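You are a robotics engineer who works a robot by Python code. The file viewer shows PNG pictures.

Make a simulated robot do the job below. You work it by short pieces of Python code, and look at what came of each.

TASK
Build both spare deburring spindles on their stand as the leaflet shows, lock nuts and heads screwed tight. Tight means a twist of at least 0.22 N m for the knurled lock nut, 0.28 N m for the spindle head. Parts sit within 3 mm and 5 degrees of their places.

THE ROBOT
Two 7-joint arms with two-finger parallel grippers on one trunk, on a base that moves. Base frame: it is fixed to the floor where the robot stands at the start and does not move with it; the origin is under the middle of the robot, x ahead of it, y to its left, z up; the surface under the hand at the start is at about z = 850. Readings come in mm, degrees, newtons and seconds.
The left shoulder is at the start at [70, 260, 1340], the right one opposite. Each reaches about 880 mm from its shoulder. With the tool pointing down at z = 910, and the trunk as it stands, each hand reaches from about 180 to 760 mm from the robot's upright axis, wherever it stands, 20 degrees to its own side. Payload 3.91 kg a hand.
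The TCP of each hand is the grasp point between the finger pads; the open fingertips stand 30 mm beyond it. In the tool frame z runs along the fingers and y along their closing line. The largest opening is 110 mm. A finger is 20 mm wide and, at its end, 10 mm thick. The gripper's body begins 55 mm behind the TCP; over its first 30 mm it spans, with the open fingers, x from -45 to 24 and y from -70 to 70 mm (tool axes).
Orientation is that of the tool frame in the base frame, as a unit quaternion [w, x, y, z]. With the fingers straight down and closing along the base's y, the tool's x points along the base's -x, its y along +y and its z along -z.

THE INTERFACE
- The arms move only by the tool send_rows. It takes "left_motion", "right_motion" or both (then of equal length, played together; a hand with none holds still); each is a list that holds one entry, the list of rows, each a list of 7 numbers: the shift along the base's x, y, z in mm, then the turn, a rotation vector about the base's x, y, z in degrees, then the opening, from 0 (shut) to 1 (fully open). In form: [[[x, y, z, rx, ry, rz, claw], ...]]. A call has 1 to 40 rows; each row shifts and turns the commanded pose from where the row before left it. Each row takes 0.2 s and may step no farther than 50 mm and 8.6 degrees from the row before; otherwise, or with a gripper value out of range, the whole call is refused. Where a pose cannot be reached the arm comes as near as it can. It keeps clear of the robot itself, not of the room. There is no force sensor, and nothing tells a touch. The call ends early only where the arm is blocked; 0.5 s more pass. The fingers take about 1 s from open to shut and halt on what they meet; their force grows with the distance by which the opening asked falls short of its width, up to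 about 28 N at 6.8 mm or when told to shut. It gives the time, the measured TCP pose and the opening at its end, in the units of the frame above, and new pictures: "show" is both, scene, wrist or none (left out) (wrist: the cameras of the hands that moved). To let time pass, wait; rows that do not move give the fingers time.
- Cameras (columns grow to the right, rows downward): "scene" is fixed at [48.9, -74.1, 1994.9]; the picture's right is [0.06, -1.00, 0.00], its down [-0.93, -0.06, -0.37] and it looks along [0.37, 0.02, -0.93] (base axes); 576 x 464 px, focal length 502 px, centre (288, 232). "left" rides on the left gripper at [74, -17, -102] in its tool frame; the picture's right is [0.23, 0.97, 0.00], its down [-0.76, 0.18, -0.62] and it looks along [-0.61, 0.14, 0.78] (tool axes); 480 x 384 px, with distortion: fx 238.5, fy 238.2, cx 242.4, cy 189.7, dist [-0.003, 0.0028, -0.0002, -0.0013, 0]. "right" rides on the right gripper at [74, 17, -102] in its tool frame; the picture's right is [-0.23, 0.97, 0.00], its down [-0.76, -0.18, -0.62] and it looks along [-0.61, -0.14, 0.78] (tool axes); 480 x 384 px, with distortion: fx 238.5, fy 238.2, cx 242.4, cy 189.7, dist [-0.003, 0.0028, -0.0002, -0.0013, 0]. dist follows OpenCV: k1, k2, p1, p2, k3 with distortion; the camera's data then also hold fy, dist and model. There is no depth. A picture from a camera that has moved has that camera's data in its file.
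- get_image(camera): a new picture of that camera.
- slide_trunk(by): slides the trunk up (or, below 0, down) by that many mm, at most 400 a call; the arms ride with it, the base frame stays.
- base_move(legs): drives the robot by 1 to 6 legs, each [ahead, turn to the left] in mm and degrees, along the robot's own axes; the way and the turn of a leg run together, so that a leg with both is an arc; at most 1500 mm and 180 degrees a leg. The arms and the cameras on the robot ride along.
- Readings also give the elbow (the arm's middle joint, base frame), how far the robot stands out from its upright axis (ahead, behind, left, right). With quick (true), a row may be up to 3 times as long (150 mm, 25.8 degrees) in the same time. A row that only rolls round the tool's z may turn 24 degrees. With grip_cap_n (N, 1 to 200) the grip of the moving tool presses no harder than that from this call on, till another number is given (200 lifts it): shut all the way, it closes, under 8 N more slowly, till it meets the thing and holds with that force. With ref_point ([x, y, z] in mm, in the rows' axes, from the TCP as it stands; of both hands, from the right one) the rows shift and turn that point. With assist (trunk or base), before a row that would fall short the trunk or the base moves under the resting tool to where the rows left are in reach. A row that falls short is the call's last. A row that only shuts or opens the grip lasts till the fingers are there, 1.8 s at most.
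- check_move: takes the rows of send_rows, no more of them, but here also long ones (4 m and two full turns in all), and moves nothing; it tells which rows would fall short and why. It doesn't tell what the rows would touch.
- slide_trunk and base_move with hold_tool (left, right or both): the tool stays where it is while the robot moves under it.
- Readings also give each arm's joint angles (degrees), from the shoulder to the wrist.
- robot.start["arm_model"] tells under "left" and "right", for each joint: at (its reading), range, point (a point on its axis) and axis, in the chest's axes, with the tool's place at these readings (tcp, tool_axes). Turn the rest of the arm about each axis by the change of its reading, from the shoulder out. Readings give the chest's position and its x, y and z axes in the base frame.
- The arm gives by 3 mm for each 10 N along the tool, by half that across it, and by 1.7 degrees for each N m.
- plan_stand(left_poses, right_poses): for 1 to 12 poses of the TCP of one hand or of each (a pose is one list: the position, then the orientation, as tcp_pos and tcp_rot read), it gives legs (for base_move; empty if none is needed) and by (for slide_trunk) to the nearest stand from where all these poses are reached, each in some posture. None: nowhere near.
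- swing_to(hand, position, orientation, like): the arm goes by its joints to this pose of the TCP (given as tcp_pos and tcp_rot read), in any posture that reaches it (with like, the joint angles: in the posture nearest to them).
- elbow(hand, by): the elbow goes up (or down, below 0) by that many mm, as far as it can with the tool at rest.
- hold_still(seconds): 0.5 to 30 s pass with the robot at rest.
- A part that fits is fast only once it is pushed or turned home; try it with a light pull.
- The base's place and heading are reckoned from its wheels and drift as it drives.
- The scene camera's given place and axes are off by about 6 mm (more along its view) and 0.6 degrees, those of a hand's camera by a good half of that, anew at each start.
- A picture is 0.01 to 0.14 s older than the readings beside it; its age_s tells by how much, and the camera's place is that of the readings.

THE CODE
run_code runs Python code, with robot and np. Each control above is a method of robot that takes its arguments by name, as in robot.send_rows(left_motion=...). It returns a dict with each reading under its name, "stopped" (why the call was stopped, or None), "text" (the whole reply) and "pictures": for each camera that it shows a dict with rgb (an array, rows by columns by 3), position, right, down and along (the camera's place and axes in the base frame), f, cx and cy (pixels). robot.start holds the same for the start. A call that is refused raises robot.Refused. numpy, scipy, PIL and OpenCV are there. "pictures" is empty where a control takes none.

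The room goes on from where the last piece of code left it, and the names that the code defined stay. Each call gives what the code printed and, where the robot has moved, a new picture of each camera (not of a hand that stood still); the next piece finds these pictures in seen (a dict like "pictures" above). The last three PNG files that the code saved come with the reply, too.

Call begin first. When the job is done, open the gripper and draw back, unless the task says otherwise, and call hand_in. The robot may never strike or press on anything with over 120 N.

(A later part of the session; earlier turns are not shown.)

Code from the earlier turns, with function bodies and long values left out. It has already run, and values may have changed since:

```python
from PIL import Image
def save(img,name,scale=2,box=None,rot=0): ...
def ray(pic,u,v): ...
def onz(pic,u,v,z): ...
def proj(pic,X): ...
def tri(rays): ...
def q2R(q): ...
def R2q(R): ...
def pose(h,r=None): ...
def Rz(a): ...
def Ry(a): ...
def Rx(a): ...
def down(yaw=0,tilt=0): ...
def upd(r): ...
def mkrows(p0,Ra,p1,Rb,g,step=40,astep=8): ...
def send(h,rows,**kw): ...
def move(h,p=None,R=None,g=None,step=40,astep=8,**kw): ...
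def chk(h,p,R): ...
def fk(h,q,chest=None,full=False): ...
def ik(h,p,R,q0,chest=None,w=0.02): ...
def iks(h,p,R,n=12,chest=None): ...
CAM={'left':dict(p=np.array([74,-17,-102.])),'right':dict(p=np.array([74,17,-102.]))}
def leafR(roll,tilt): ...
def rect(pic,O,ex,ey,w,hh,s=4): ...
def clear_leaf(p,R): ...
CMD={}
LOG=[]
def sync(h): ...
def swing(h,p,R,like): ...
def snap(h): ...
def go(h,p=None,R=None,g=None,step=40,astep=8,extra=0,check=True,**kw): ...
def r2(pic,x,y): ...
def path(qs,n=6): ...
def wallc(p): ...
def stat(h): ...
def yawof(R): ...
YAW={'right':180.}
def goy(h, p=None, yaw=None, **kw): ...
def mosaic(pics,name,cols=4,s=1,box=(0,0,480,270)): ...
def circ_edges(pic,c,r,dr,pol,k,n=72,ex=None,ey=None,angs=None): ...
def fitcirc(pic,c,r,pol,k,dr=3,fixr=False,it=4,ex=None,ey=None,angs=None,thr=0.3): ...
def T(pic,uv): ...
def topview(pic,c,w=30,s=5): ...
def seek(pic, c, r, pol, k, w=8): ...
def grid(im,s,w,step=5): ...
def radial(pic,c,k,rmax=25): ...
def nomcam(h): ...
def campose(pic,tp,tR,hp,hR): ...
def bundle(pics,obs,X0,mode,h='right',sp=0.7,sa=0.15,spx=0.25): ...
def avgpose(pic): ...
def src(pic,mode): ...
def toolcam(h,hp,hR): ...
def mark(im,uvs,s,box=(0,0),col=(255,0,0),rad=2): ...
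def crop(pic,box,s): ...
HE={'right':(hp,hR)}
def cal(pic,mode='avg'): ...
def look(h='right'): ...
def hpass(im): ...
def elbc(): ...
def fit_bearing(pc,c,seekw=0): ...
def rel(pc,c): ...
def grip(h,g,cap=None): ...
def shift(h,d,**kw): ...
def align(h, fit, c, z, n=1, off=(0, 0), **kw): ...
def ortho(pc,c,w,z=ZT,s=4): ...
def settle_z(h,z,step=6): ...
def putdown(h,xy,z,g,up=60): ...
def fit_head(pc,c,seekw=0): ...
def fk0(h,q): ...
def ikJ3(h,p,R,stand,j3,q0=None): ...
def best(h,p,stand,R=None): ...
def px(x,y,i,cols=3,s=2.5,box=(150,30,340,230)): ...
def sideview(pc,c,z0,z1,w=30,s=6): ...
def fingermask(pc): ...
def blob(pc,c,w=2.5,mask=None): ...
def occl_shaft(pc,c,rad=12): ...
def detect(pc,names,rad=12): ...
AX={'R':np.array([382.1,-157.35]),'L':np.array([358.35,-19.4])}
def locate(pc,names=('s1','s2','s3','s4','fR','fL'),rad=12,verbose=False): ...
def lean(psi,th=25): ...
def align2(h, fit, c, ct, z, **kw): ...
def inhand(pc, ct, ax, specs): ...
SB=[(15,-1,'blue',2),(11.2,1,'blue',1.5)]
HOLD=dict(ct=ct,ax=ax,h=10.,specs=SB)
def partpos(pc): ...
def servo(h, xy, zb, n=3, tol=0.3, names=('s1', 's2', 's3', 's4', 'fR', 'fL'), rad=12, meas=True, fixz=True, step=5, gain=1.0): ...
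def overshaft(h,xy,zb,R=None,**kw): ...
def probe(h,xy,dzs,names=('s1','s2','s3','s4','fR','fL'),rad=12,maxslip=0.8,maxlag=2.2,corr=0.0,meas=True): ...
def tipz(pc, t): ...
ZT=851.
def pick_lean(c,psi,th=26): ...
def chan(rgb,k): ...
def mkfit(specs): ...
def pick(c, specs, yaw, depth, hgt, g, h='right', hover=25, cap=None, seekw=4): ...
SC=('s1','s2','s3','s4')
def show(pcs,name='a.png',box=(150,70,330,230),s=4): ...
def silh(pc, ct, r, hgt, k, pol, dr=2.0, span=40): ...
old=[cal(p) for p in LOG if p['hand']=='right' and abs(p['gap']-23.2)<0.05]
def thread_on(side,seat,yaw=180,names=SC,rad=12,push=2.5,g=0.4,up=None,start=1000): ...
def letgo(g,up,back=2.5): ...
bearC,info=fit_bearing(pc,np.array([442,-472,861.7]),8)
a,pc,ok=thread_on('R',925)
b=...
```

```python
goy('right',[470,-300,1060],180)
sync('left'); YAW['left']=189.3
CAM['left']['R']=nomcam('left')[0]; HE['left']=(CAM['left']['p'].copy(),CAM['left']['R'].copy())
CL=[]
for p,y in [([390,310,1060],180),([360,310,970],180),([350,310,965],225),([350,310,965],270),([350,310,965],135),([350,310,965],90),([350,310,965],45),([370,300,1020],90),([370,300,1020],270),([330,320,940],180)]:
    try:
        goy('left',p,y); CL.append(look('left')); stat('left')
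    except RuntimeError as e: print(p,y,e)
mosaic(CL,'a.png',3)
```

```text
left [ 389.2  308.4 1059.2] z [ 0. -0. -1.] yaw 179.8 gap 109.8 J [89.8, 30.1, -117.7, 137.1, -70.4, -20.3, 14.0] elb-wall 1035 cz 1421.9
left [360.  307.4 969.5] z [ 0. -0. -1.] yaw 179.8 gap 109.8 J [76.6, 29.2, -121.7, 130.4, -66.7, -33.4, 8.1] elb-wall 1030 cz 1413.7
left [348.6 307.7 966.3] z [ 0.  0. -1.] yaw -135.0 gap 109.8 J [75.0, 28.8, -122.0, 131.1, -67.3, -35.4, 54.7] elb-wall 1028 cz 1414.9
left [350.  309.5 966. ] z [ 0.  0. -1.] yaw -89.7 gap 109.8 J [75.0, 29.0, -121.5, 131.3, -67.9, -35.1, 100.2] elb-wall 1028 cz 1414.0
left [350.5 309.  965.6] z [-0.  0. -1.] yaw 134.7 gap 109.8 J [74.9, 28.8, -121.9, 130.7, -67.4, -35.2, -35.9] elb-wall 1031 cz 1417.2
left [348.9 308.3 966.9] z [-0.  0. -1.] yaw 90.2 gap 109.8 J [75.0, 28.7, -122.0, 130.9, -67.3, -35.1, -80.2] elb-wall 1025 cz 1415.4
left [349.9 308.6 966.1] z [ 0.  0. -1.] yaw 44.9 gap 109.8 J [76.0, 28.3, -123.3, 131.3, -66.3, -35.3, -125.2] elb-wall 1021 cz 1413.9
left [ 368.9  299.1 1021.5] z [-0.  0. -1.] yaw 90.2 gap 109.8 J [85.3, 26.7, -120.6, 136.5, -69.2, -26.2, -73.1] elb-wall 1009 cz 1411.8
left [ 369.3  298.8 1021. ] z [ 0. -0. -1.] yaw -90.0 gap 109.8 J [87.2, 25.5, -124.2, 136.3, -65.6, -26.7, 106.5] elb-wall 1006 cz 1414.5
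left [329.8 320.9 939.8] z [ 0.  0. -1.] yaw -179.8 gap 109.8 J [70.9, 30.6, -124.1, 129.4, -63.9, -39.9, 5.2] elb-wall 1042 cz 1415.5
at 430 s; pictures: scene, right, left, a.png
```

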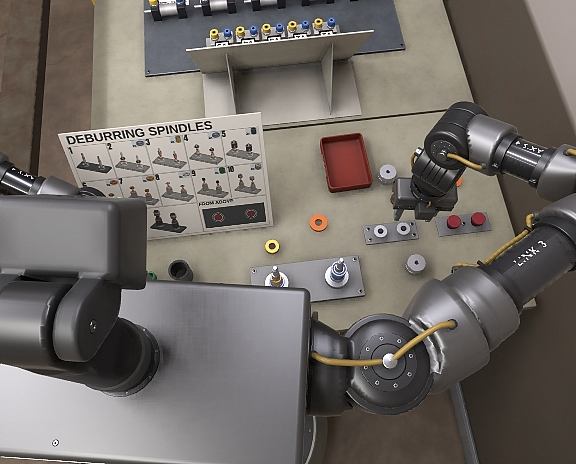

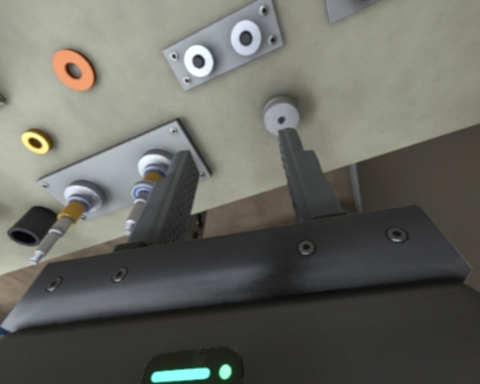

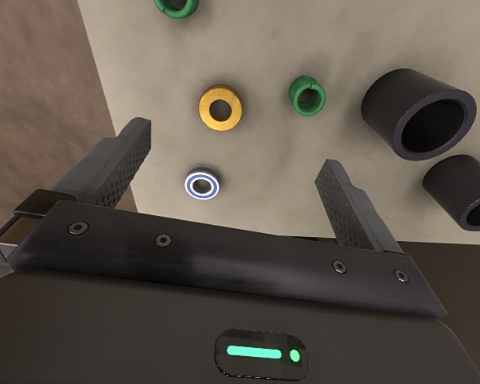

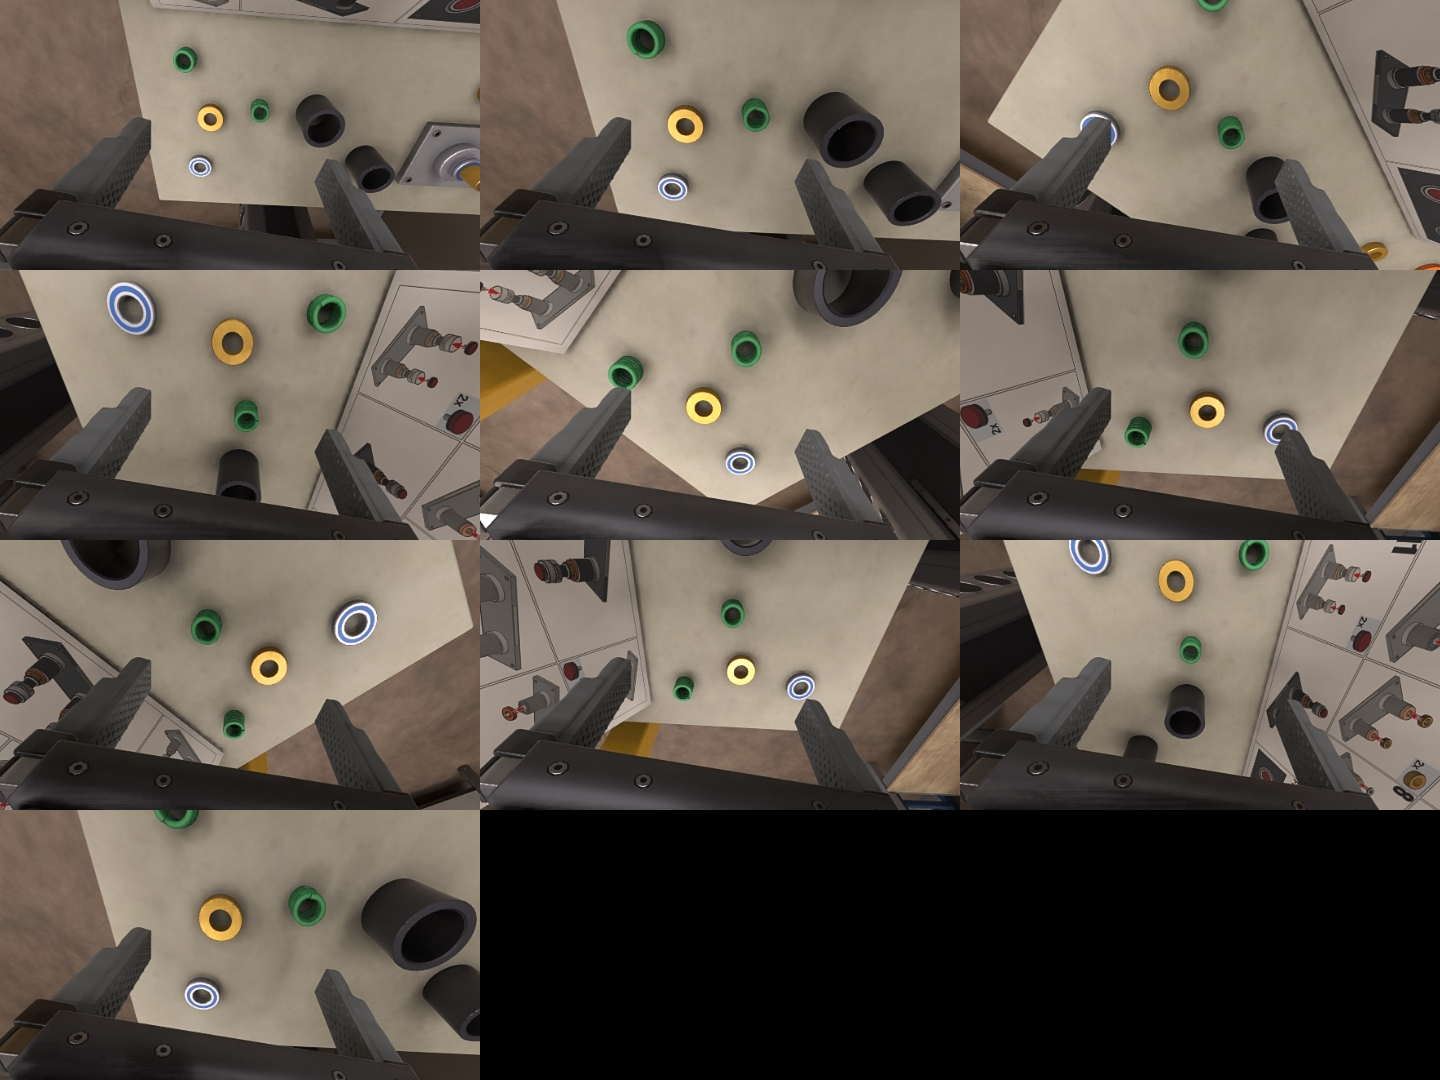

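```python
nutB,e=tri([ray(CL[i],*uv) for i,uv in [(1,(205,124)),(3,(232,73)),(5,(247,142)),(6,(269,128))]]); print(nutB,np.array(e))
bearD,e=tri([ray(CL[i],*uv) for i,uv in [(1,(192,189)),(3,(131,38)),(4,(260,193)),(6,(355,83))]]); print(bearD,np.array(e))
housA,e=tri([ray(CL[i],*uv) for i,uv in [(0,(324,128)),(1,(372,141)),(8,(225,181)),(9,(433,123))]]); print(housA,np.array(e))
SN=[(8.5,1,'r',1.5),(18,-1,'r',1.5)]; fit_nut=mkfit(SN)
OL=[]
for i,pc in enumerate(CL):
    c,info=fit_nut(pc,nutB,6); print(i,'nut',c,info); OL.append((i,'nut',proj(pc,c)[0]))
    try:
        c,info=fit_bearing(pc,bearD,7); print('   bear',c,np.array(info))
        if min(info[2:])>0.85: OL.append((i,'bear',proj(pc,c)[0]))
    except Exception as ex: print(ex)
hpL,hRL,XL,dL=bundle(CL,OL,{'nut':nutB,'bear':bearD},'avg',h='left',sp=0.5,sa=0.1); print(XL)
tcl=campose(CL[0],np.zeros(3),np.eye(3),hpL,hRL); b=(110,100,360,200)
mosaic([mark(crop(CL[5],b,5),proj(tcl,[[x,y,30] for x in (-10,10) for y in (-55,55)]),5,b)],'a.png',1)
mosaic([grid(topview(CL[3],nutB,30,7),7,30),grid(topview(CL[9],housA,30,7),7,30),grid(topview(CL[4],onz(CL[4],267,83,876),30,7),7,30)],'b.png',3)
```

```text
[337.19 337.53 859.07] [1.3  2.29 0.96 1.36]
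[257.54 342.29 857.07] [1.03 0.88 1.27 2.24]
[371.58 204.39 897.08] [0.64 1.1  0.92 1.21]
0 nut [336.04 338.77 859.07] [ 8.57  1.   16.46  1.  ]
   bear [256.48 343.5  857.07] [15.31 10.81  0.89  0.85]
1 nut [335.86 338.09 859.07] [ 8.68  1.   16.51  1.  ]
   bear [256.32 342.74 857.07] [15.11 11.12  0.99  0.99]
2 nut [334.6  336.89 859.07] [ 8.75  1.   16.55  1.  ]
   bear [254.84 341.6  857.07] [15.02 11.66  0.4   0.28]
3 nut [335.28 336.44 859.07] [ 8.72  1.   16.47  1.  ]
   bear [255.73 340.86 857.07] [14.83 11.49  1.    1.  ]
4 nut [336.89 339.26 859.07] [ 8.58  1.   16.58  1.  ]
   bear [257.42 344.01 857.07] [14.96 11.25  0.94  1.  ]
5 nut [337.14 339.16 859.07] [ 8.7   1.   16.52  1.  ]
   bear [257.08 343.85 857.07] [15.01 11.35  0.74  0.72]
6 nut [338.69 336.76 859.07] [ 8.67  1.   16.51  1.  ]
   bear [258.94 341.65 857.07] [14.93 11.41  1.    1.  ]
7 nut [337.56 338.65 859.07] [ 8.53  0.97 16.65  0.99]
   bear [257.81 343.23 857.07] [15.13 11.22  0.97  0.99]
8 nut [335.44 336.91 859.07] [ 8.73  1.   16.4   1.  ]
   bear [255.84 341.53 857.07] [14.91 11.42  0.64  0.69]
9 nut [335.17 338.41 859.07] [ 8.73  1.   16.5   1.  ]
   bear [255.7  343.03 857.07] [14.92 11.22  1.    0.94]
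avg cost 4.3 he [ 1.75  1.19 -0.06  0.06 -0.22 -0.17] sd [1.38 1.01 4.   0.21 0.2  0.42] px rms 0.06 pose rms [0.22 0.28 0.1  0.02 0.02 0.01]
{'nut': array([336.53, 337.25, 859.96]), 'bear': array([257.22, 341.56, 858.27])}
at 430 s; pictures: a.png, b.png
```

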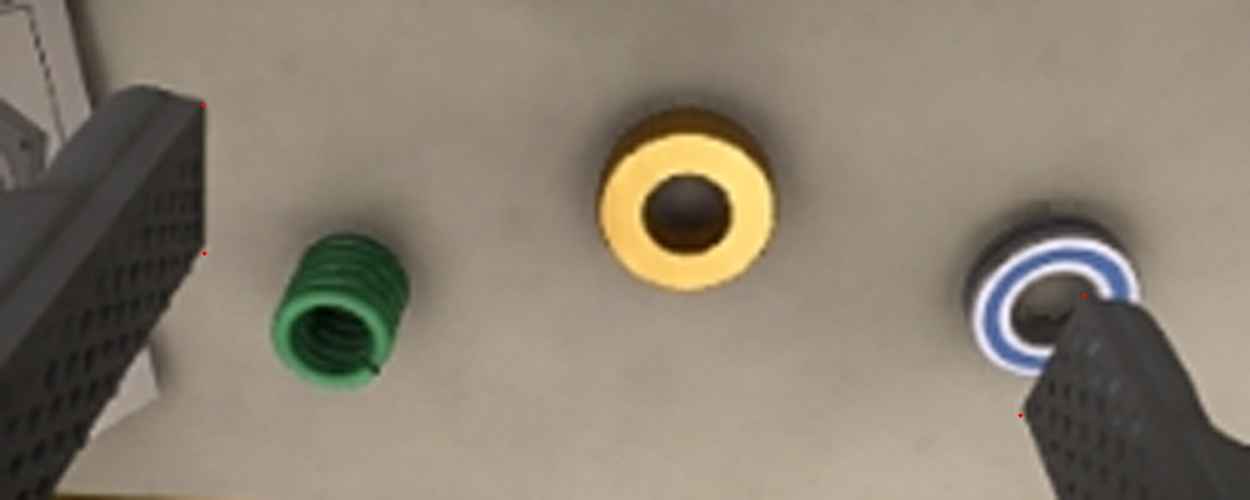

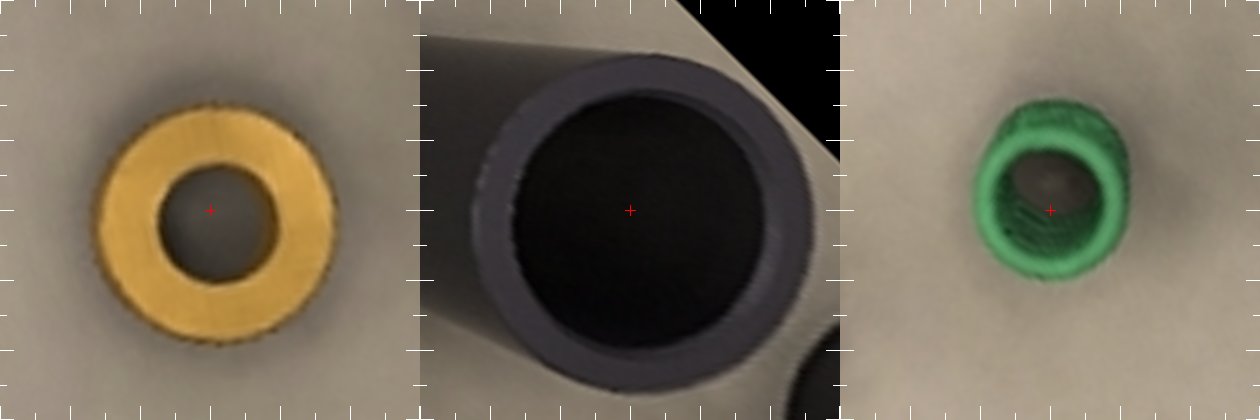

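```python
HE['left']=(hpL+[0,0,-3.2],hRL)
CL=[cal(p) for p in CL]
bearD=XL['bear']+[0,0,3.3]; nutB=XL['nut']+[0,0,3.3]
goy('left',[290,335,925],180,g=0.48)
a,b=pick(bearD,SB,180,8,11,0.48,h='left',hover=18); zp=a['P'][2]
goy('left',[300,335,935]); goy('left',[390,300,985]); goy('left',[425,120,985]); stat('left'); pc=look('left')
show([a,b]); Image.fromarray(ortho(pc,[420,90],121,ZT,4)).save('b.png')
```

```text
left [258.7 339.6 911.4] z [-0.  0. -1.] yaw -179.8 gap 52.3 J [59.2, 33.8, -125.4, 131.9, -64.3, -53.6, 4.6] elb-wall 1067 cz 1415.0
  part [257.29 340.77 861.57] shift [ -1.68   1.46 -14.17] [14.77  1.   11.48  1.  ]
  part [256.95 340.99 861.57] shift [ -0.14  -0.63 -10.29] [14.73  1.   11.41  1.  ]
  part [257.11 341.57 861.57] shift [ 1.3   0.23 -2.69] [14.72  1.   11.42  1.  ]
gap 33.9 TCP [257.7  341.59 882.88] ct [-0.01 -0.05 21.31] ax [-0. -0. -1.] [14.63  1.   11.34  1.  ]
lifted [-0.04 -0.05 21.31] [14.63  1.   11.35  1.  ] 33.9
left [425.2 118.3 987.1] z [-0.  0. -1.] yaw -179.9 gap 33.8 J [79.5, 1.1, -113.0, 105.9, -70.5, -16.3, 14.9] elb-wall 842 cz 1415.9
at 441 s; pictures: scene, left, a.png, b.png
```

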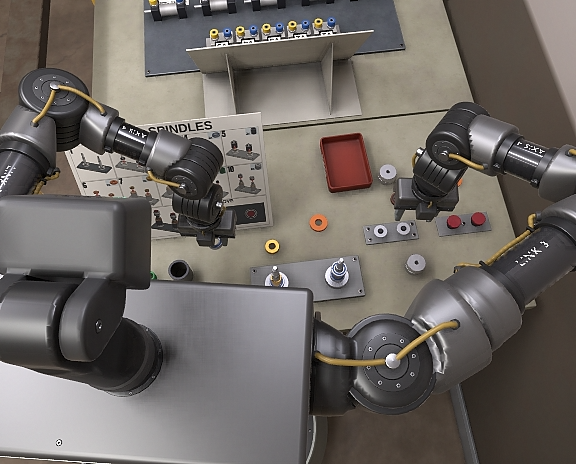

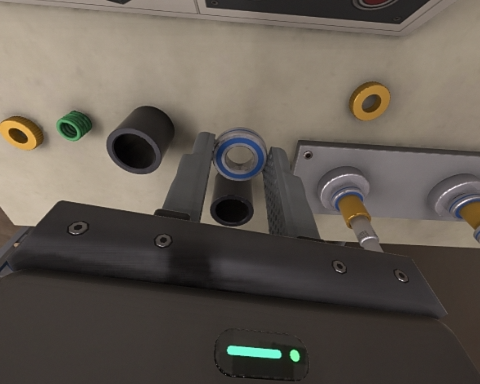

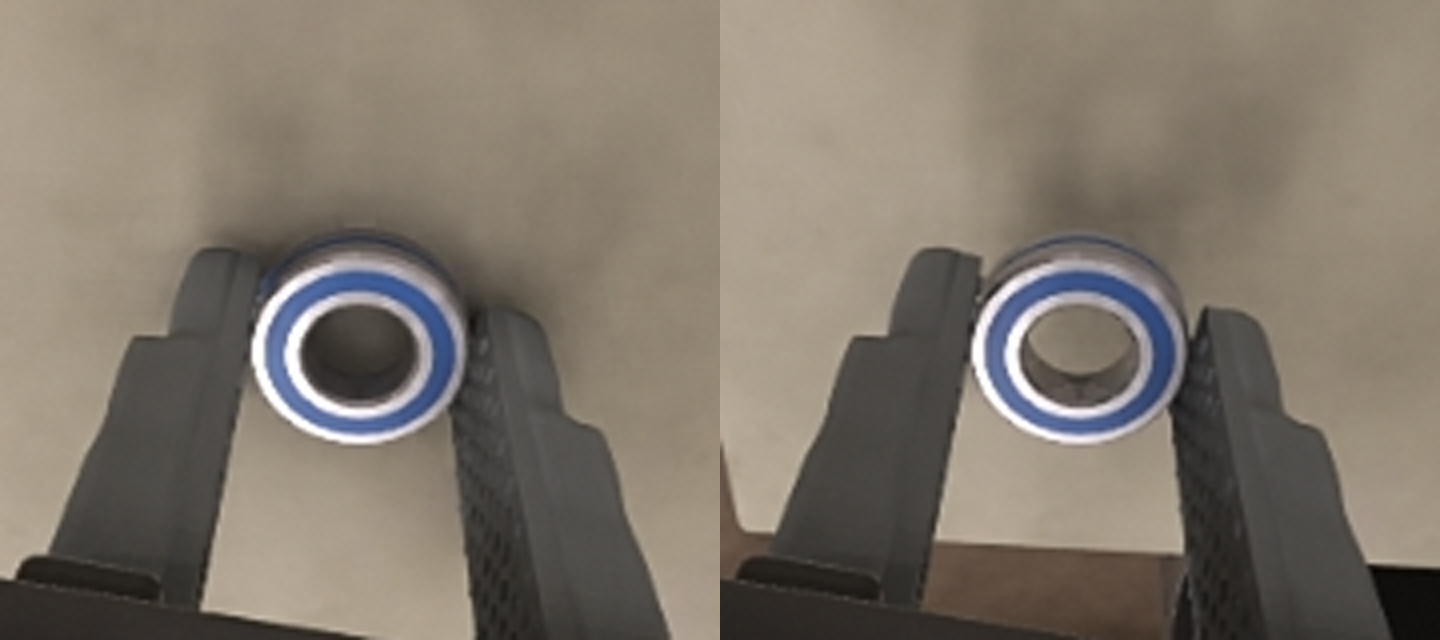

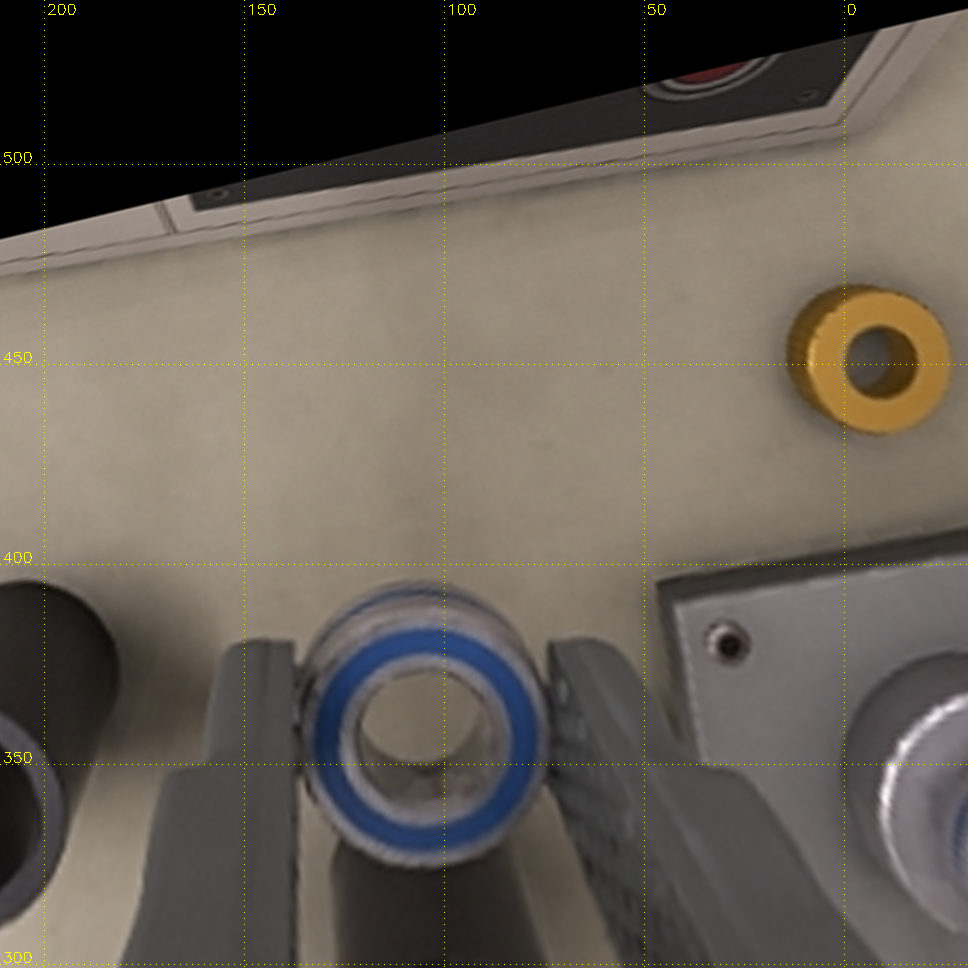

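```python
goy('left',[425,98,975]); putdown('left',[425,98],zp+0.2,0.48,up=90)
goy('left',[390,340,1030]); stat('left')
goy('right',[440,-120,1060],180,g=0.48); goy('right',[425,98,1050],180); stat('right')
goy('right',[425,98,960]); pc=look(); bearD,info=fit_bearing(pc,np.array([425,98,861.7]),8); print(bearD,info)
a,b=pick(bearD,SB,180,8.5,11,0.48)
goy('right',[420,98,1055]); 
a,pc,ok=thread_on('L',924); print(ok)
if ok: b=letgo(0.48,1050); show([pc,b])
else: show([a,pc])
```

```text
down at [425.47  96.84 884.13]
left [ 391.4  336.9 1030.6] z [ 0.  0. -1.] yaw -180.0 gap 52.6 J [85.7, 36.5, -117.7, 134.4, -69.8, -23.3, 5.3] elb-wall 1073 cz 1417.4
right [ 426.6   98.7 1049.4] z [ 0.  0. -1.] yaw -179.8 gap 53.1 J [88.6, -5.3, -111.5, 106.8, -69.8, -7.5, 20.2] elb-wall 415 cz 1421.7
[424.18  96.95 861.7 ] (np.float64(14.84), np.float64(11.37), np.float64(1.0), np.float64(1.0))
right [426.5  98.1 918.3] z [-0. -0. -1.] yaw -179.8 gap 53.1 J [73.5, -6.8, -121.2, 89.9, -60.7, -16.4, 6.0] elb-wall 424 cz 1420.8
  part [425.05  96.84 861.7 ] shift [ -0.4   -1.35 -21.15] [14.69  1.   11.43  1.  ]
  part [424.64  96.82 861.7 ] shift [  0.68   0.79 -11.74] [14.68  1.   11.49  1.  ]
  part [424.58  96.87 861.7 ] shift [ 0.36  0.8  -1.55] [14.72  1.   11.49  1.  ]
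gap 33.4 TCP [423.75  96.8  884.37] ct [ 0.37 -0.18 22.67] ax [-0. -0. -1.] [14.68  1.   11.45  1.  ]
lifted [ 0.36 -0.18 22.67] [14.69  1.   11.46  1.  ] 33.4
right [ 358.2  -18.3 1040.8] z [-0. -0. -1.] yaw -179.8 gap 33.4 J [89.3, 6.6, -117.3, 134.1, -70.0, -19.3, 33.3] elb-wall 335 cz 1407.4
  bottom z 1007.1 err [-0.68  1.04] lm 2  lag [-0.64  1.03  3.1 ]
  bottom z 998.9 err [ 0.04 -0.59] lm 2  lag [-0.43  0.11  1.99]
  bottom z 1001.0 err [ 0.52 -0.39] lm 2  lag [ 0.09 -0.11  3.03]
  bottom z 984.7 err [0.65 0.13] lm 1  lag [0.22 0.42 1.74]
  bottom z 954.3 err [0.18 0.21] lm 1  lag [-0.23  0.5   1.31]
  bottom z 952.1 err [ 0.69 -0.59] lm 1 slip [0. 0. 0.] lag 0.8 gap 33.4 
  bottom z 949.0 err [0.66 0.22] lm 1 slip [0. 0. 0.] lag 0.7 gap 33.4 
  bottom z 946.1 err [0.66 0.11] lm 1 slip [0. 0. 0.] lag 0.7 gap 33.4 
  bottom z 943.1 err [0.36 0.06] lm 1 slip [0. 0. 0.] lag 0.8 gap 33.4 
  bottom z 940.5 err [0.36 0.1 ] lm 1 slip [0. 0. 0.] lag 1.1 gap 33.4 
  bottom z 929.7 err [ 0.03 -0.18] lm 1 slip [0. 0. 0.] lag 0.3 gap 33.4 
  bottom z 929.2 err [ 0.42 -0.39] lm 1 slip [0. 0. 0.] lag 1.9 gap 33.4 
  bottom z 926.9 err [ 0.46 -0.2 ] lm 1 slip [0. 0. 0.] lag -0.3 gap 33.4 
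  bottom z 924.7 err [-0.06 -0.23] lm 1 slip [0. 0. 0.] lag -1.1 gap 33.4 
  bottom z 924.6 err [-0.08 -0.19] lm 1 slip [0. 0. 0.] lag 0.4 gap 33.4 
  !! off by [-0.84  1.08  5.32] [-0.   -0.23  0.23]
  bottom z 924.5 err [-0.09 -0.16] lm 1 slip [0. 0. 0.] lag 1.8 gap 33.4 
  !! off by [-0.94  1.08  6.82] [-0.   -0.11  0.34]
  bottom z 924.5 err [ 0.01 -0.16] lm 1 slip [0. 0. 0.] lag 3.3 gap 33.4 
  -> contact
True
at 477 s; pictures: scene, right, left, a.png
```

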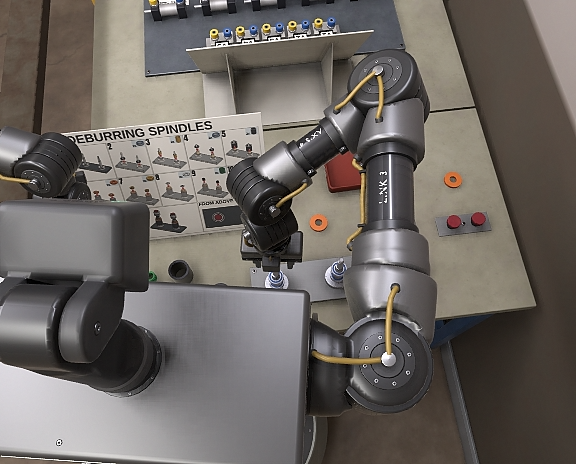

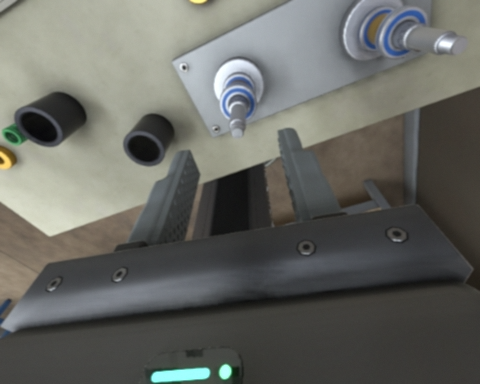

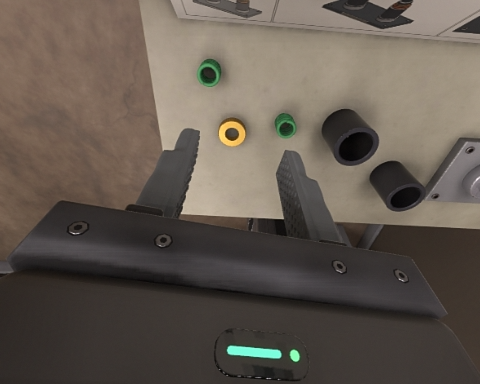

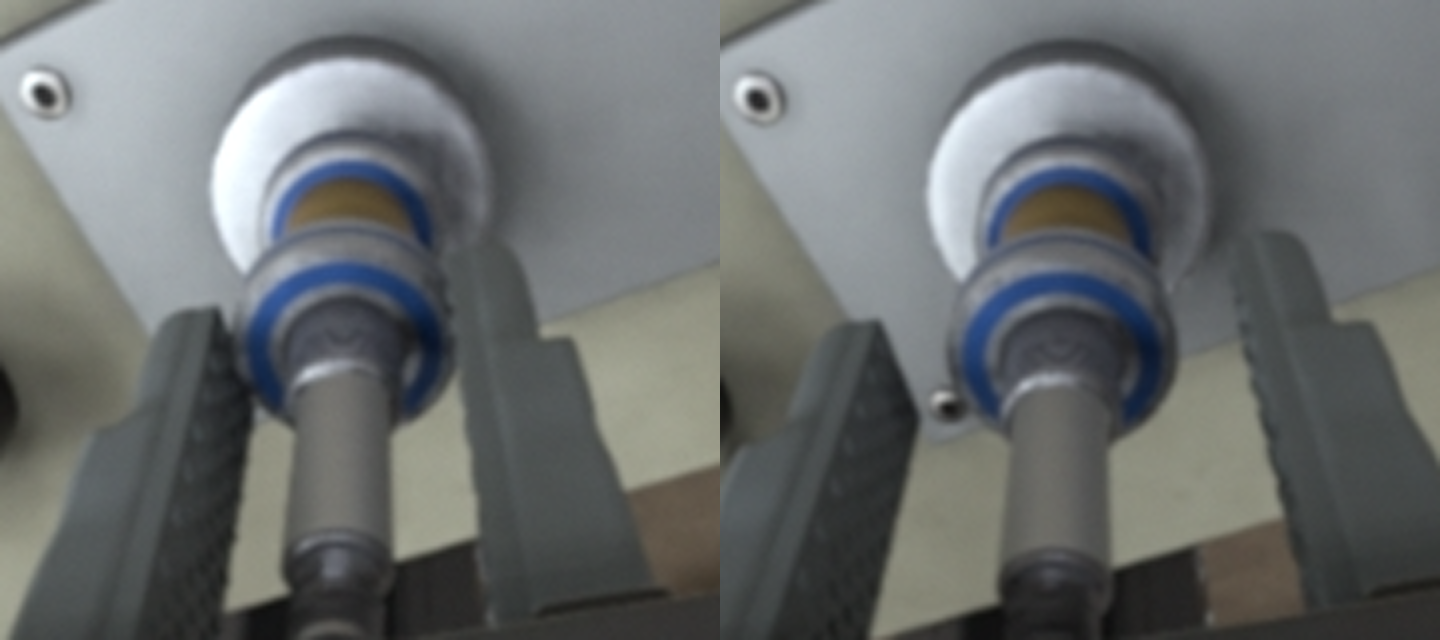

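```python
goy('right',[335,100,1050],180,g=0.62); stat('right'); a=look()
goy('right',[325,102,965],180); stat('right'); b=look()
goy('right',[325,102,965],130); stat('right'); c=look()
goy('right',[325,102,965],180)
SHO=[(18.5,1,'b',1.8),(24,-1,'blue',1.5)]; fit_h=mkfit(SHO)
h0=np.array([323,103,905.])
for it in range(2):
    res=[fit_h(q,h0,5) for q in (a,b,c)]; h0,e=tri([ray(q,*proj(q,r[0])[0]) for q,r in zip((a,b,c),res)]); print(h0,np.array(e),res)
housB=h0
ims=[grid(topview(q,housB,32,7),7,32) for q in (a,b,c)]
mosaic([np.clip(255*(im/255.)**0.55,0,255).astype(np.uint8) for im in ims],'a.png',3)
for i in (0,1,8,9):
    print(fit_h(CL[i],np.array([372,204,housB[2]]),6))
```

```text
right [ 332.3  101.9 1052.4] z [ 0.  0. -1.] yaw -179.8 gap 68.7 J [90.0, -13.7, -115.0, 121.4, -68.4, -12.9, 41.7] elb-wall 466 cz 1421.3
right [327.4 103.2 967. ] z [ 0.  0. -1.] yaw -179.7 gap 68.7 J [77.7, -13.1, -120.6, 111.8, -68.4, -21.4, 33.1] elb-wall 466 cz 1413.5
right [323.9 102.1 966.2] z [ 0. -0. -1.] yaw 130.1 gap 68.7 J [75.2, -11.8, -117.8, 111.6, -72.2, -22.5, 82.7] elb-wall 457 cz 1413.0
[321.09 105.2  900.79] [0.97 0.88 0.32] [(array([321.47, 104.83, 905.  ]), array([18.05,  0.86, 23.32,  0.89])), (array([323.97, 104.35, 905.  ]), array([17.85,  0.88, 23.21,  0.96])), (array([322.1, 103.7, 905. ]), array([18.43,  1.  , 23.41,  0.96]))]
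[321.07 105.23 900.71] [0.97 0.88 0.32] [(array([320.08, 105.24, 900.79]), array([18.36,  0.85, 23.72,  0.86])), (array([322.04, 104.92, 900.79]), array([18.31,  0.9 , 23.81,  0.94])), (array([321.23, 105.5 , 900.79]), array([18.91,  1.  , 24.01,  0.96]))]
(array([371.27, 203.77, 900.71]), array([18.27,  0.75, 24.07,  0.81]))
(array([371.68, 202.5 , 900.71]), array([18.11,  0.88, 24.23,  0.76]))
(array([372.46, 203.15, 900.71]), array([18.13,  0.86, 24.03,  0.71]))
(array([371.45, 202.36, 900.71]), array([18.07,  0.97, 24.32,  0.78]))
at 484 s; pictures: scene, right, a.png
```

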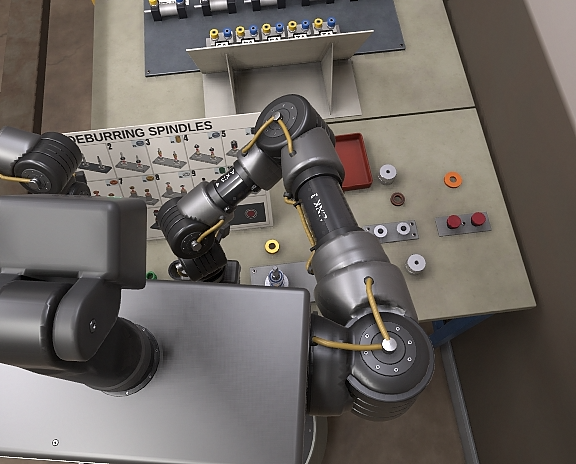

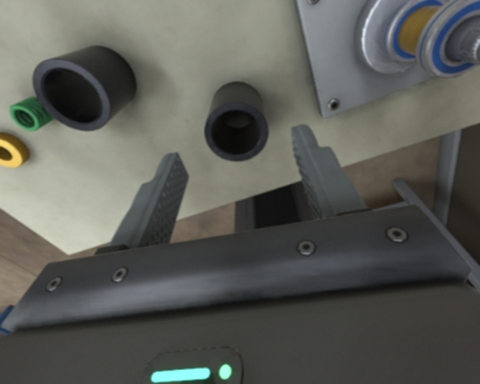

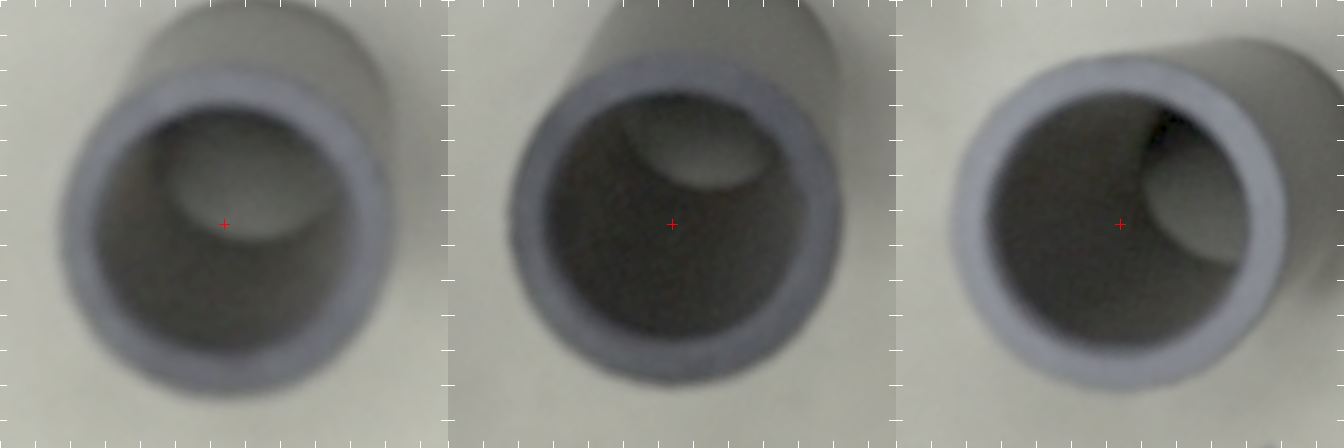

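```python
housB[2]=901.5
a,b=pick(housB,SHO,180,15,50.5,0.62)
ct=HOLD['ct']; 
for hh in (50.5,52.5): print(hh,silh(a,ct,24,hh,'gray',1),silh(b,ct,24,hh,'gray',1))
def overlay(pc,ct,r,hgt,box=(150,50,330,240),s=4,gam=0.6):
    im=crop(pc,box,s); im=np.clip(255*(im/255.)**gam,0,255).astype(np.uint8); t=np.linspace(0,2*np.pi,40,endpoint=False)
    for z in (0,hgt):
        pts=np.c_[ct[0]+r*np.cos(t),ct[1]+r*np.sin(t),0*t+ct[2]+z]; mark(im,proj(pc,pc['P']+pts@pc['R'].T),s,box,rad=1)
    return im
mosaic([overlay(a,ct,24,50.5),overlay(b,ct,24,50.5)],'a.png',2)
```

```text
right [320.4 104.7 958.9] z [ 0. -0. -1.] yaw 179.8 gap 68.7 J [76.7, -14.1, -122.3, 110.5, -66.9, -22.0, 33.2] elb-wall 473 cz 1417.1
  part [320.07 104.41 901.5 ] shift [ -0.82  -0.23 -22.73] [18.34  0.86 23.93  0.97]
  part [320.95 105.15 901.5 ] shift [  0.3    0.05 -16.66] [18.19  0.92 23.93  0.97]
  part [321.27 104.37 901.5 ] shift [-0.42  0.28 -1.59] [18.17  0.86 23.98  0.94]
gap 46.8 TCP [319.84 104.66 917.24] ct [ 0.19 -0.53 15.74] ax [ 0. -0. -1.] [18.26  0.93 24.01  0.68]
lifted [ 0.36 -0.54 15.74] [18.75  0.76 23.98  0.71] 46.8
50.5 (np.float64(0.019492363462413342), array([0.21, 0.88])) (np.float64(0.045466032370988896), array([0.26, 0.88]))
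52.5 (np.float64(-0.26621799453191775), array([-0.36,  0.88])) (np.float64(-0.26621799453191775), array([-0.36,  0.88]))
at 490 s; pictures: scene, right, a.png
```

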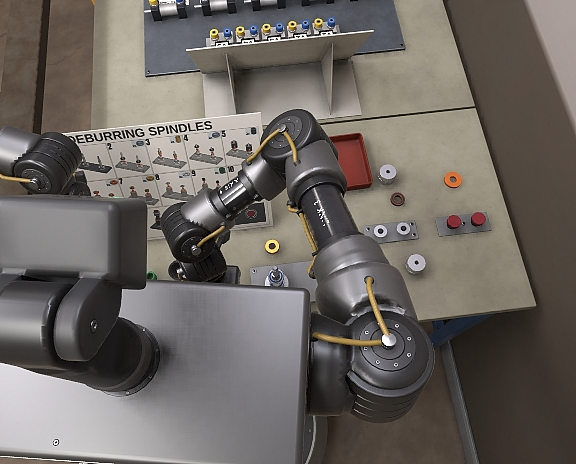

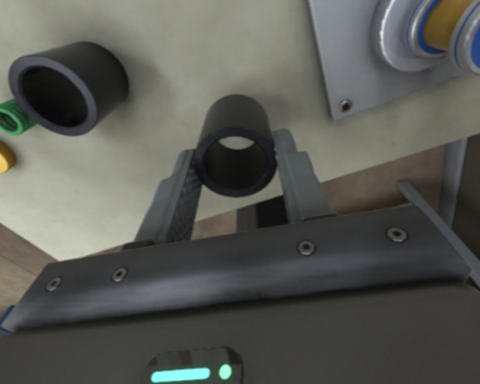

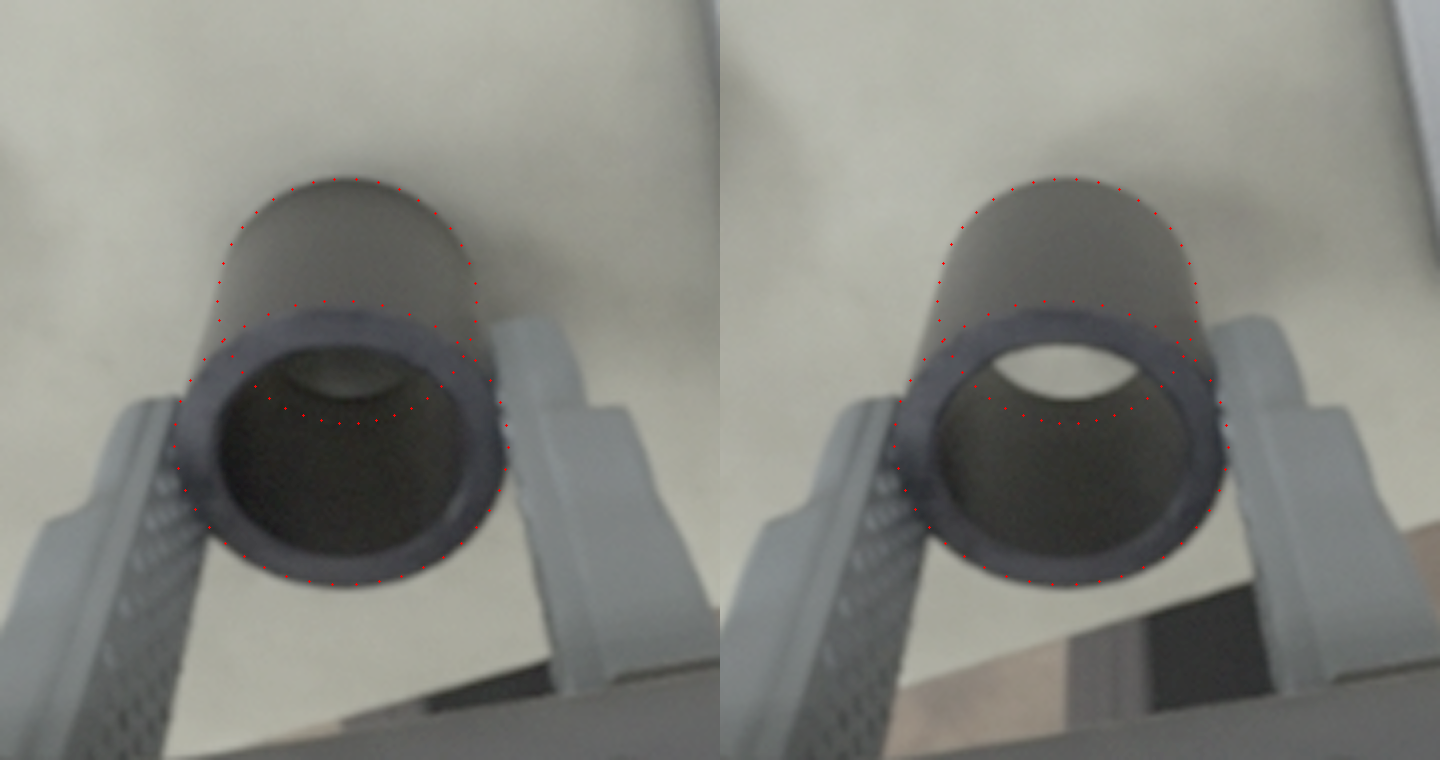

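```python
HOLD['ct']=np.array([0.3,-0.3,14.2]); HOLD['h']=52.
def housing_on(side):
    xy=AX[side]; ctr=np.r_[xy,1008+52+HOLD['ct'][2]]
    goy('right',np.r_[CMD['right'][0][:2],ctr[2]]); goy('right',ctr,180); stat('right')
    pc=servo('right',xy,1002,names=SC,n=1,tol=1,gain=0.8,meas=False,rad=26)
    shift('right',[0,0,-62],step=10); pc=servo('right',xy,939,names=SC,n=4,tol=0.35,gain=0.7,meas=False,rad=26); a=pc
    pc,ok=probe('right',xy,[2,2,2,2,3,5,10,10,4,2,2,2,2,3,3],SC,rad=26,corr=0.25,meas=False)
    if not ok: return a,pc,False
    pc,ok=probe('right',xy,[1.5]*8,SC,rad=26,maxlag=2.5,meas=False)
    return a,pc,not ok
a,pc,ok=housing_on('R'); print(ok); show([a,pc],box=(150,50,330,240))
```

```text
right [ 382.3 -158.  1075.1] z [ 0.    0.01 -1.  ] yaw 179.9 gap 46.8 J [95.1, 34.8, -122.3, 139.5, -66.5, -19.1, 8.9] elb-wall 164 cz 1423.5
  bottom z 1009.5 err [ 1.37 -0.06] lm 3  lag [ 1.05 -0.42  1.52]
  bottom z 1001.4 err [ 0.42 -0.42] lm 3  lag [ 1.17 -0.84  0.9 ]
  bottom z 940.3 err [0.54 0.32] lm 3  lag [ 1.31 -0.1   1.87]
  bottom z 939.0 err [-0.36  0.19] lm 3  lag [ 0.79 -0.    1.9 ]
  bottom z 939.1 err [-0.32  0.12] lm 3  lag [0.58 0.05 2.05]
  bottom z 936.6 err [-0.71  0.63] lm 3 slip [0. 0. 0.] lag -0.6 gap 46.8 
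  bottom z 934.6 err [-0.52  0.77] lm 3 slip [0. 0. 0.] lag -0.6 gap 46.8 
  bottom z 932.8 err [-1.28 -0.48] lm 3 slip [0. 0. 0.] lag -0.4 gap 46.8 
  bottom z 930.0 err [-0.74 -0.21] lm 3 slip [0. 0. 0.] lag -1.1 gap 46.8 
  bottom z 927.4 err [-0.35 -0.02] lm 3 slip [0. 0. 0.] lag -0.8 gap 46.8 
  bottom z 922.4 err [ 0.27 -0.42] lm 3 slip [0. 0. 0.] lag -0.8 gap 46.8 
  bottom z 912.8 err [ 0.13 -0.08] lm 3 slip [0. 0. 0.] lag -0.4 gap 46.8 
  bottom z 902.9 err [0.19 0.22] lm 3 slip [0. 0. 0.] lag -0.3 gap 46.8 
  bottom z 899.3 err [-0.03  0.34] lm 3 slip [0. 0. 0.] lag 0.2 gap 46.8 
  bottom z 897.1 err [0.04 0.27] lm 3 slip [0. 0. 0.] lag -0.0 gap 46.8 
  bottom z 895.9 err [ 0.24 -0.  ] lm 3 slip [0. 0. 0.] lag 0.7 gap 46.8 
  bottom z 893.4 err [-0.61 -0.13] lm 2 slip [0. 0. 0.] lag 0.3 gap 46.8 
  bottom z 890.9 err [-0.38 -0.34] lm 2 slip [0. 0. 0.] lag -0.2 gap 46.8 
  bottom z 888.7 err [-0.09 -0.4 ] lm 2 slip [0. 0. 0.] lag 0.6 gap 46.8 
  bottom z 885.6 err [ 0.06 -0.83] lm 2 slip [0. 0. 0.] lag 0.5 gap 46.8 
  bottom z 884.5 err [-0.14 -0.1 ] lm 2 slip [0. 0. 0.] lag 0.4 gap 46.8 
  bottom z 883.5 err [-0.21  0.28] lm 2 slip [0. 0. 0.] lag 0.9 gap 46.8 
  bottom z 881.4 err [-0.28  0.16] lm 2 slip [0. 0. 0.] lag 0.3 gap 46.8 
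  bottom z 881.3 err [-0.36  0.24] lm 2 slip [0. 0. 0.] lag 1.7 gap 46.8 
  !! off by [-0.11  0.73  5.21] [-0.   -0.11 -0.23]
  bottom z 881.3 err [-0.31  0.31] lm 2 slip [0. 0. 0.] lag 3.2 gap 46.8 
  -> contact
True
at 509 s; pictures: scene, right, a.png
```

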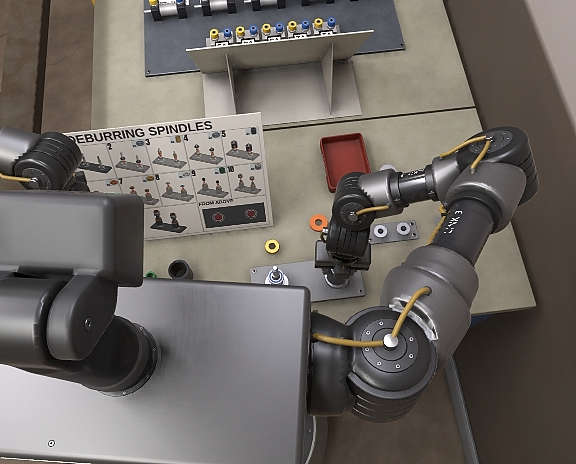

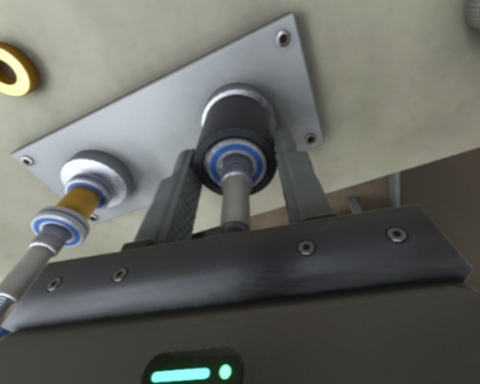

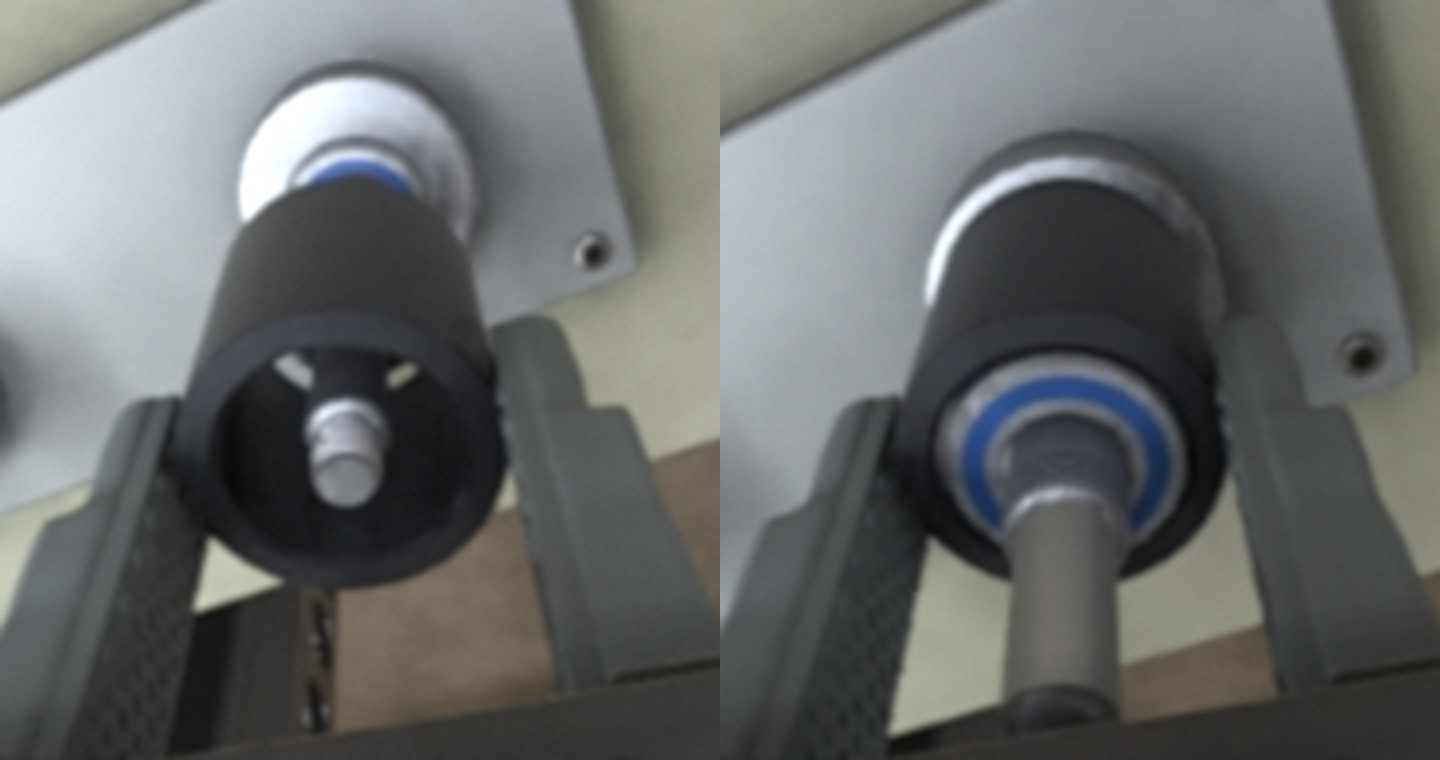

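```python
b=letgo(0.62,1055)
goy('right',[380,60,1060],180); stat('right')
p0=CMD['right'][0]; rows=mkrows(p0,down(180),[372,203,960],down(180),0.62)+[[0,0,-15,0,0,0,.62]]*3+[[0,0,30,0,0,0,.62]]*5
print(robot.check_move(right_motion=[rows])['text'])
print(best('right',(372,203,917),(50,92,-0.7,1410)))
```

```text
right [ 378.4   60.9 1060.8] z [ 0.  0. -1.] yaw -180.0 gap 68.6 J [91.4, -2.7, -111.4, 122.9, -70.8, -10.4, 33.0] elb-wall 397 cz 1409.0
every row is in reach
(np.float64(1.8134949583636626), np.float64(508.98205440289155), array([  57.4 ,  -18.17, -100.  ,   74.57,  -82.19,  -29.9 ,    2.71]))
at 514 s; pictures: scene, right
```

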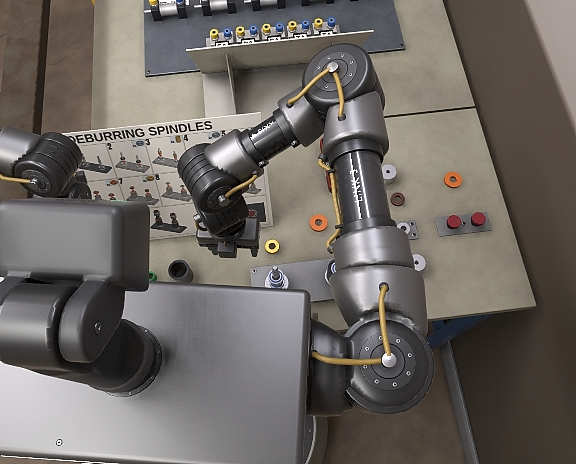

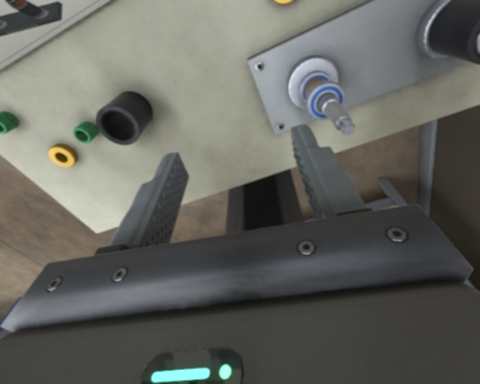

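```python
goy('right',[440,-200,1060],180)
goy('left',[380,230,1010],180,g=0.62)
a,b=pick([371.7,203,901],SHO,180,15,51,0.62,h='left'); zp=a['P'][2]
goy('left',[425,98,960]); putdown('left',[425,98],zp+0.2,0.62,up=70)
goy('left',[390,340,1030])
goy('right',[425,98,1060],180); goy('right',[425,98,975]); pc=look(); c,info=fit_h(pc,np.array([425,98,902.5]),6); print(c,info)
a,b=pick(c,SHO,180,15,52,0.62); ct=HOLD['ct']
print(silh(a,ct,24,52,'gray',1),silh(b,ct,24,52,'gray',1))
mosaic([overlay(a,ct,24,52),overlay(b,ct,24,52)],'a.png',2)
```

```text
left [371.2 200.4 957.8] z [-0.  0. -1.] yaw -180.0 gap 67.6 J [76.8, 10.0, -120.0, 120.5, -68.0, -27.2, 19.4] elb-wall 904 cz 1409.3
  part [370.39 203.92 901.  ] shift [ -0.75   3.79 -21.5 ] [18.59  0.78 24.28  1.  ]
  part [371.23 204.37 901.  ] shift [  0.18  -2.02 -16.83] [18.46  0.83 24.21  1.  ]
  part [370.62 204.31 901.  ] shift [-0.79  0.3  -2.8 ] [18.48  0.85 24.33  0.99]
gap 46.3 TCP [370.9  204.87 915.96] ct [ 0.53  0.36 14.96] ax [-0. -0. -1.] [18.37  0.78 24.17  0.71]
lifted [ 0.67  0.39 14.96] [18.6   0.78 24.19  0.71] 46.3
  down at [424.73  96.37 916.36]
[426.1   96.58 902.5 ] [18.55  0.85 23.67  0.93]
right [427.9  96.8 958.1] z [ 0.  0. -1.] yaw -180.0 gap 68.6 J [78.0, -5.6, -118.0, 96.1, -64.3, -14.7, 10.7] elb-wall 415 cz 1420.8
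  part [426.3   96.83 902.5 ] shift [ -1.83   0.24 -21.12] [18.78  0.83 23.67  0.94]
  part [425.39  96.62 902.5 ] shift [  0.74   0.06 -19.51] [19.04  0.83 23.88  0.99]
  part [425.85  97.16 902.5 ] shift [ 0.37 -0.63 -1.09] [18.66  0.62 23.76  0.99]
gap 46.0 TCP [425.74  96.09 919.12] ct [-0.82 -0.79 16.63] ax [ 0. -0. -1.] [18.35  0.54 23.82  0.72]
lifted [-0.42 -0.62 16.63] [18.72  0.69 23.88  0.74] 46.0
(np.float64(-0.6551377113258359), array([0.05, 0.52])) (np.float64(-0.6551377113258359), array([0.05, 0.52]))
at 539 s; pictures: scene, right, left, a.png
```

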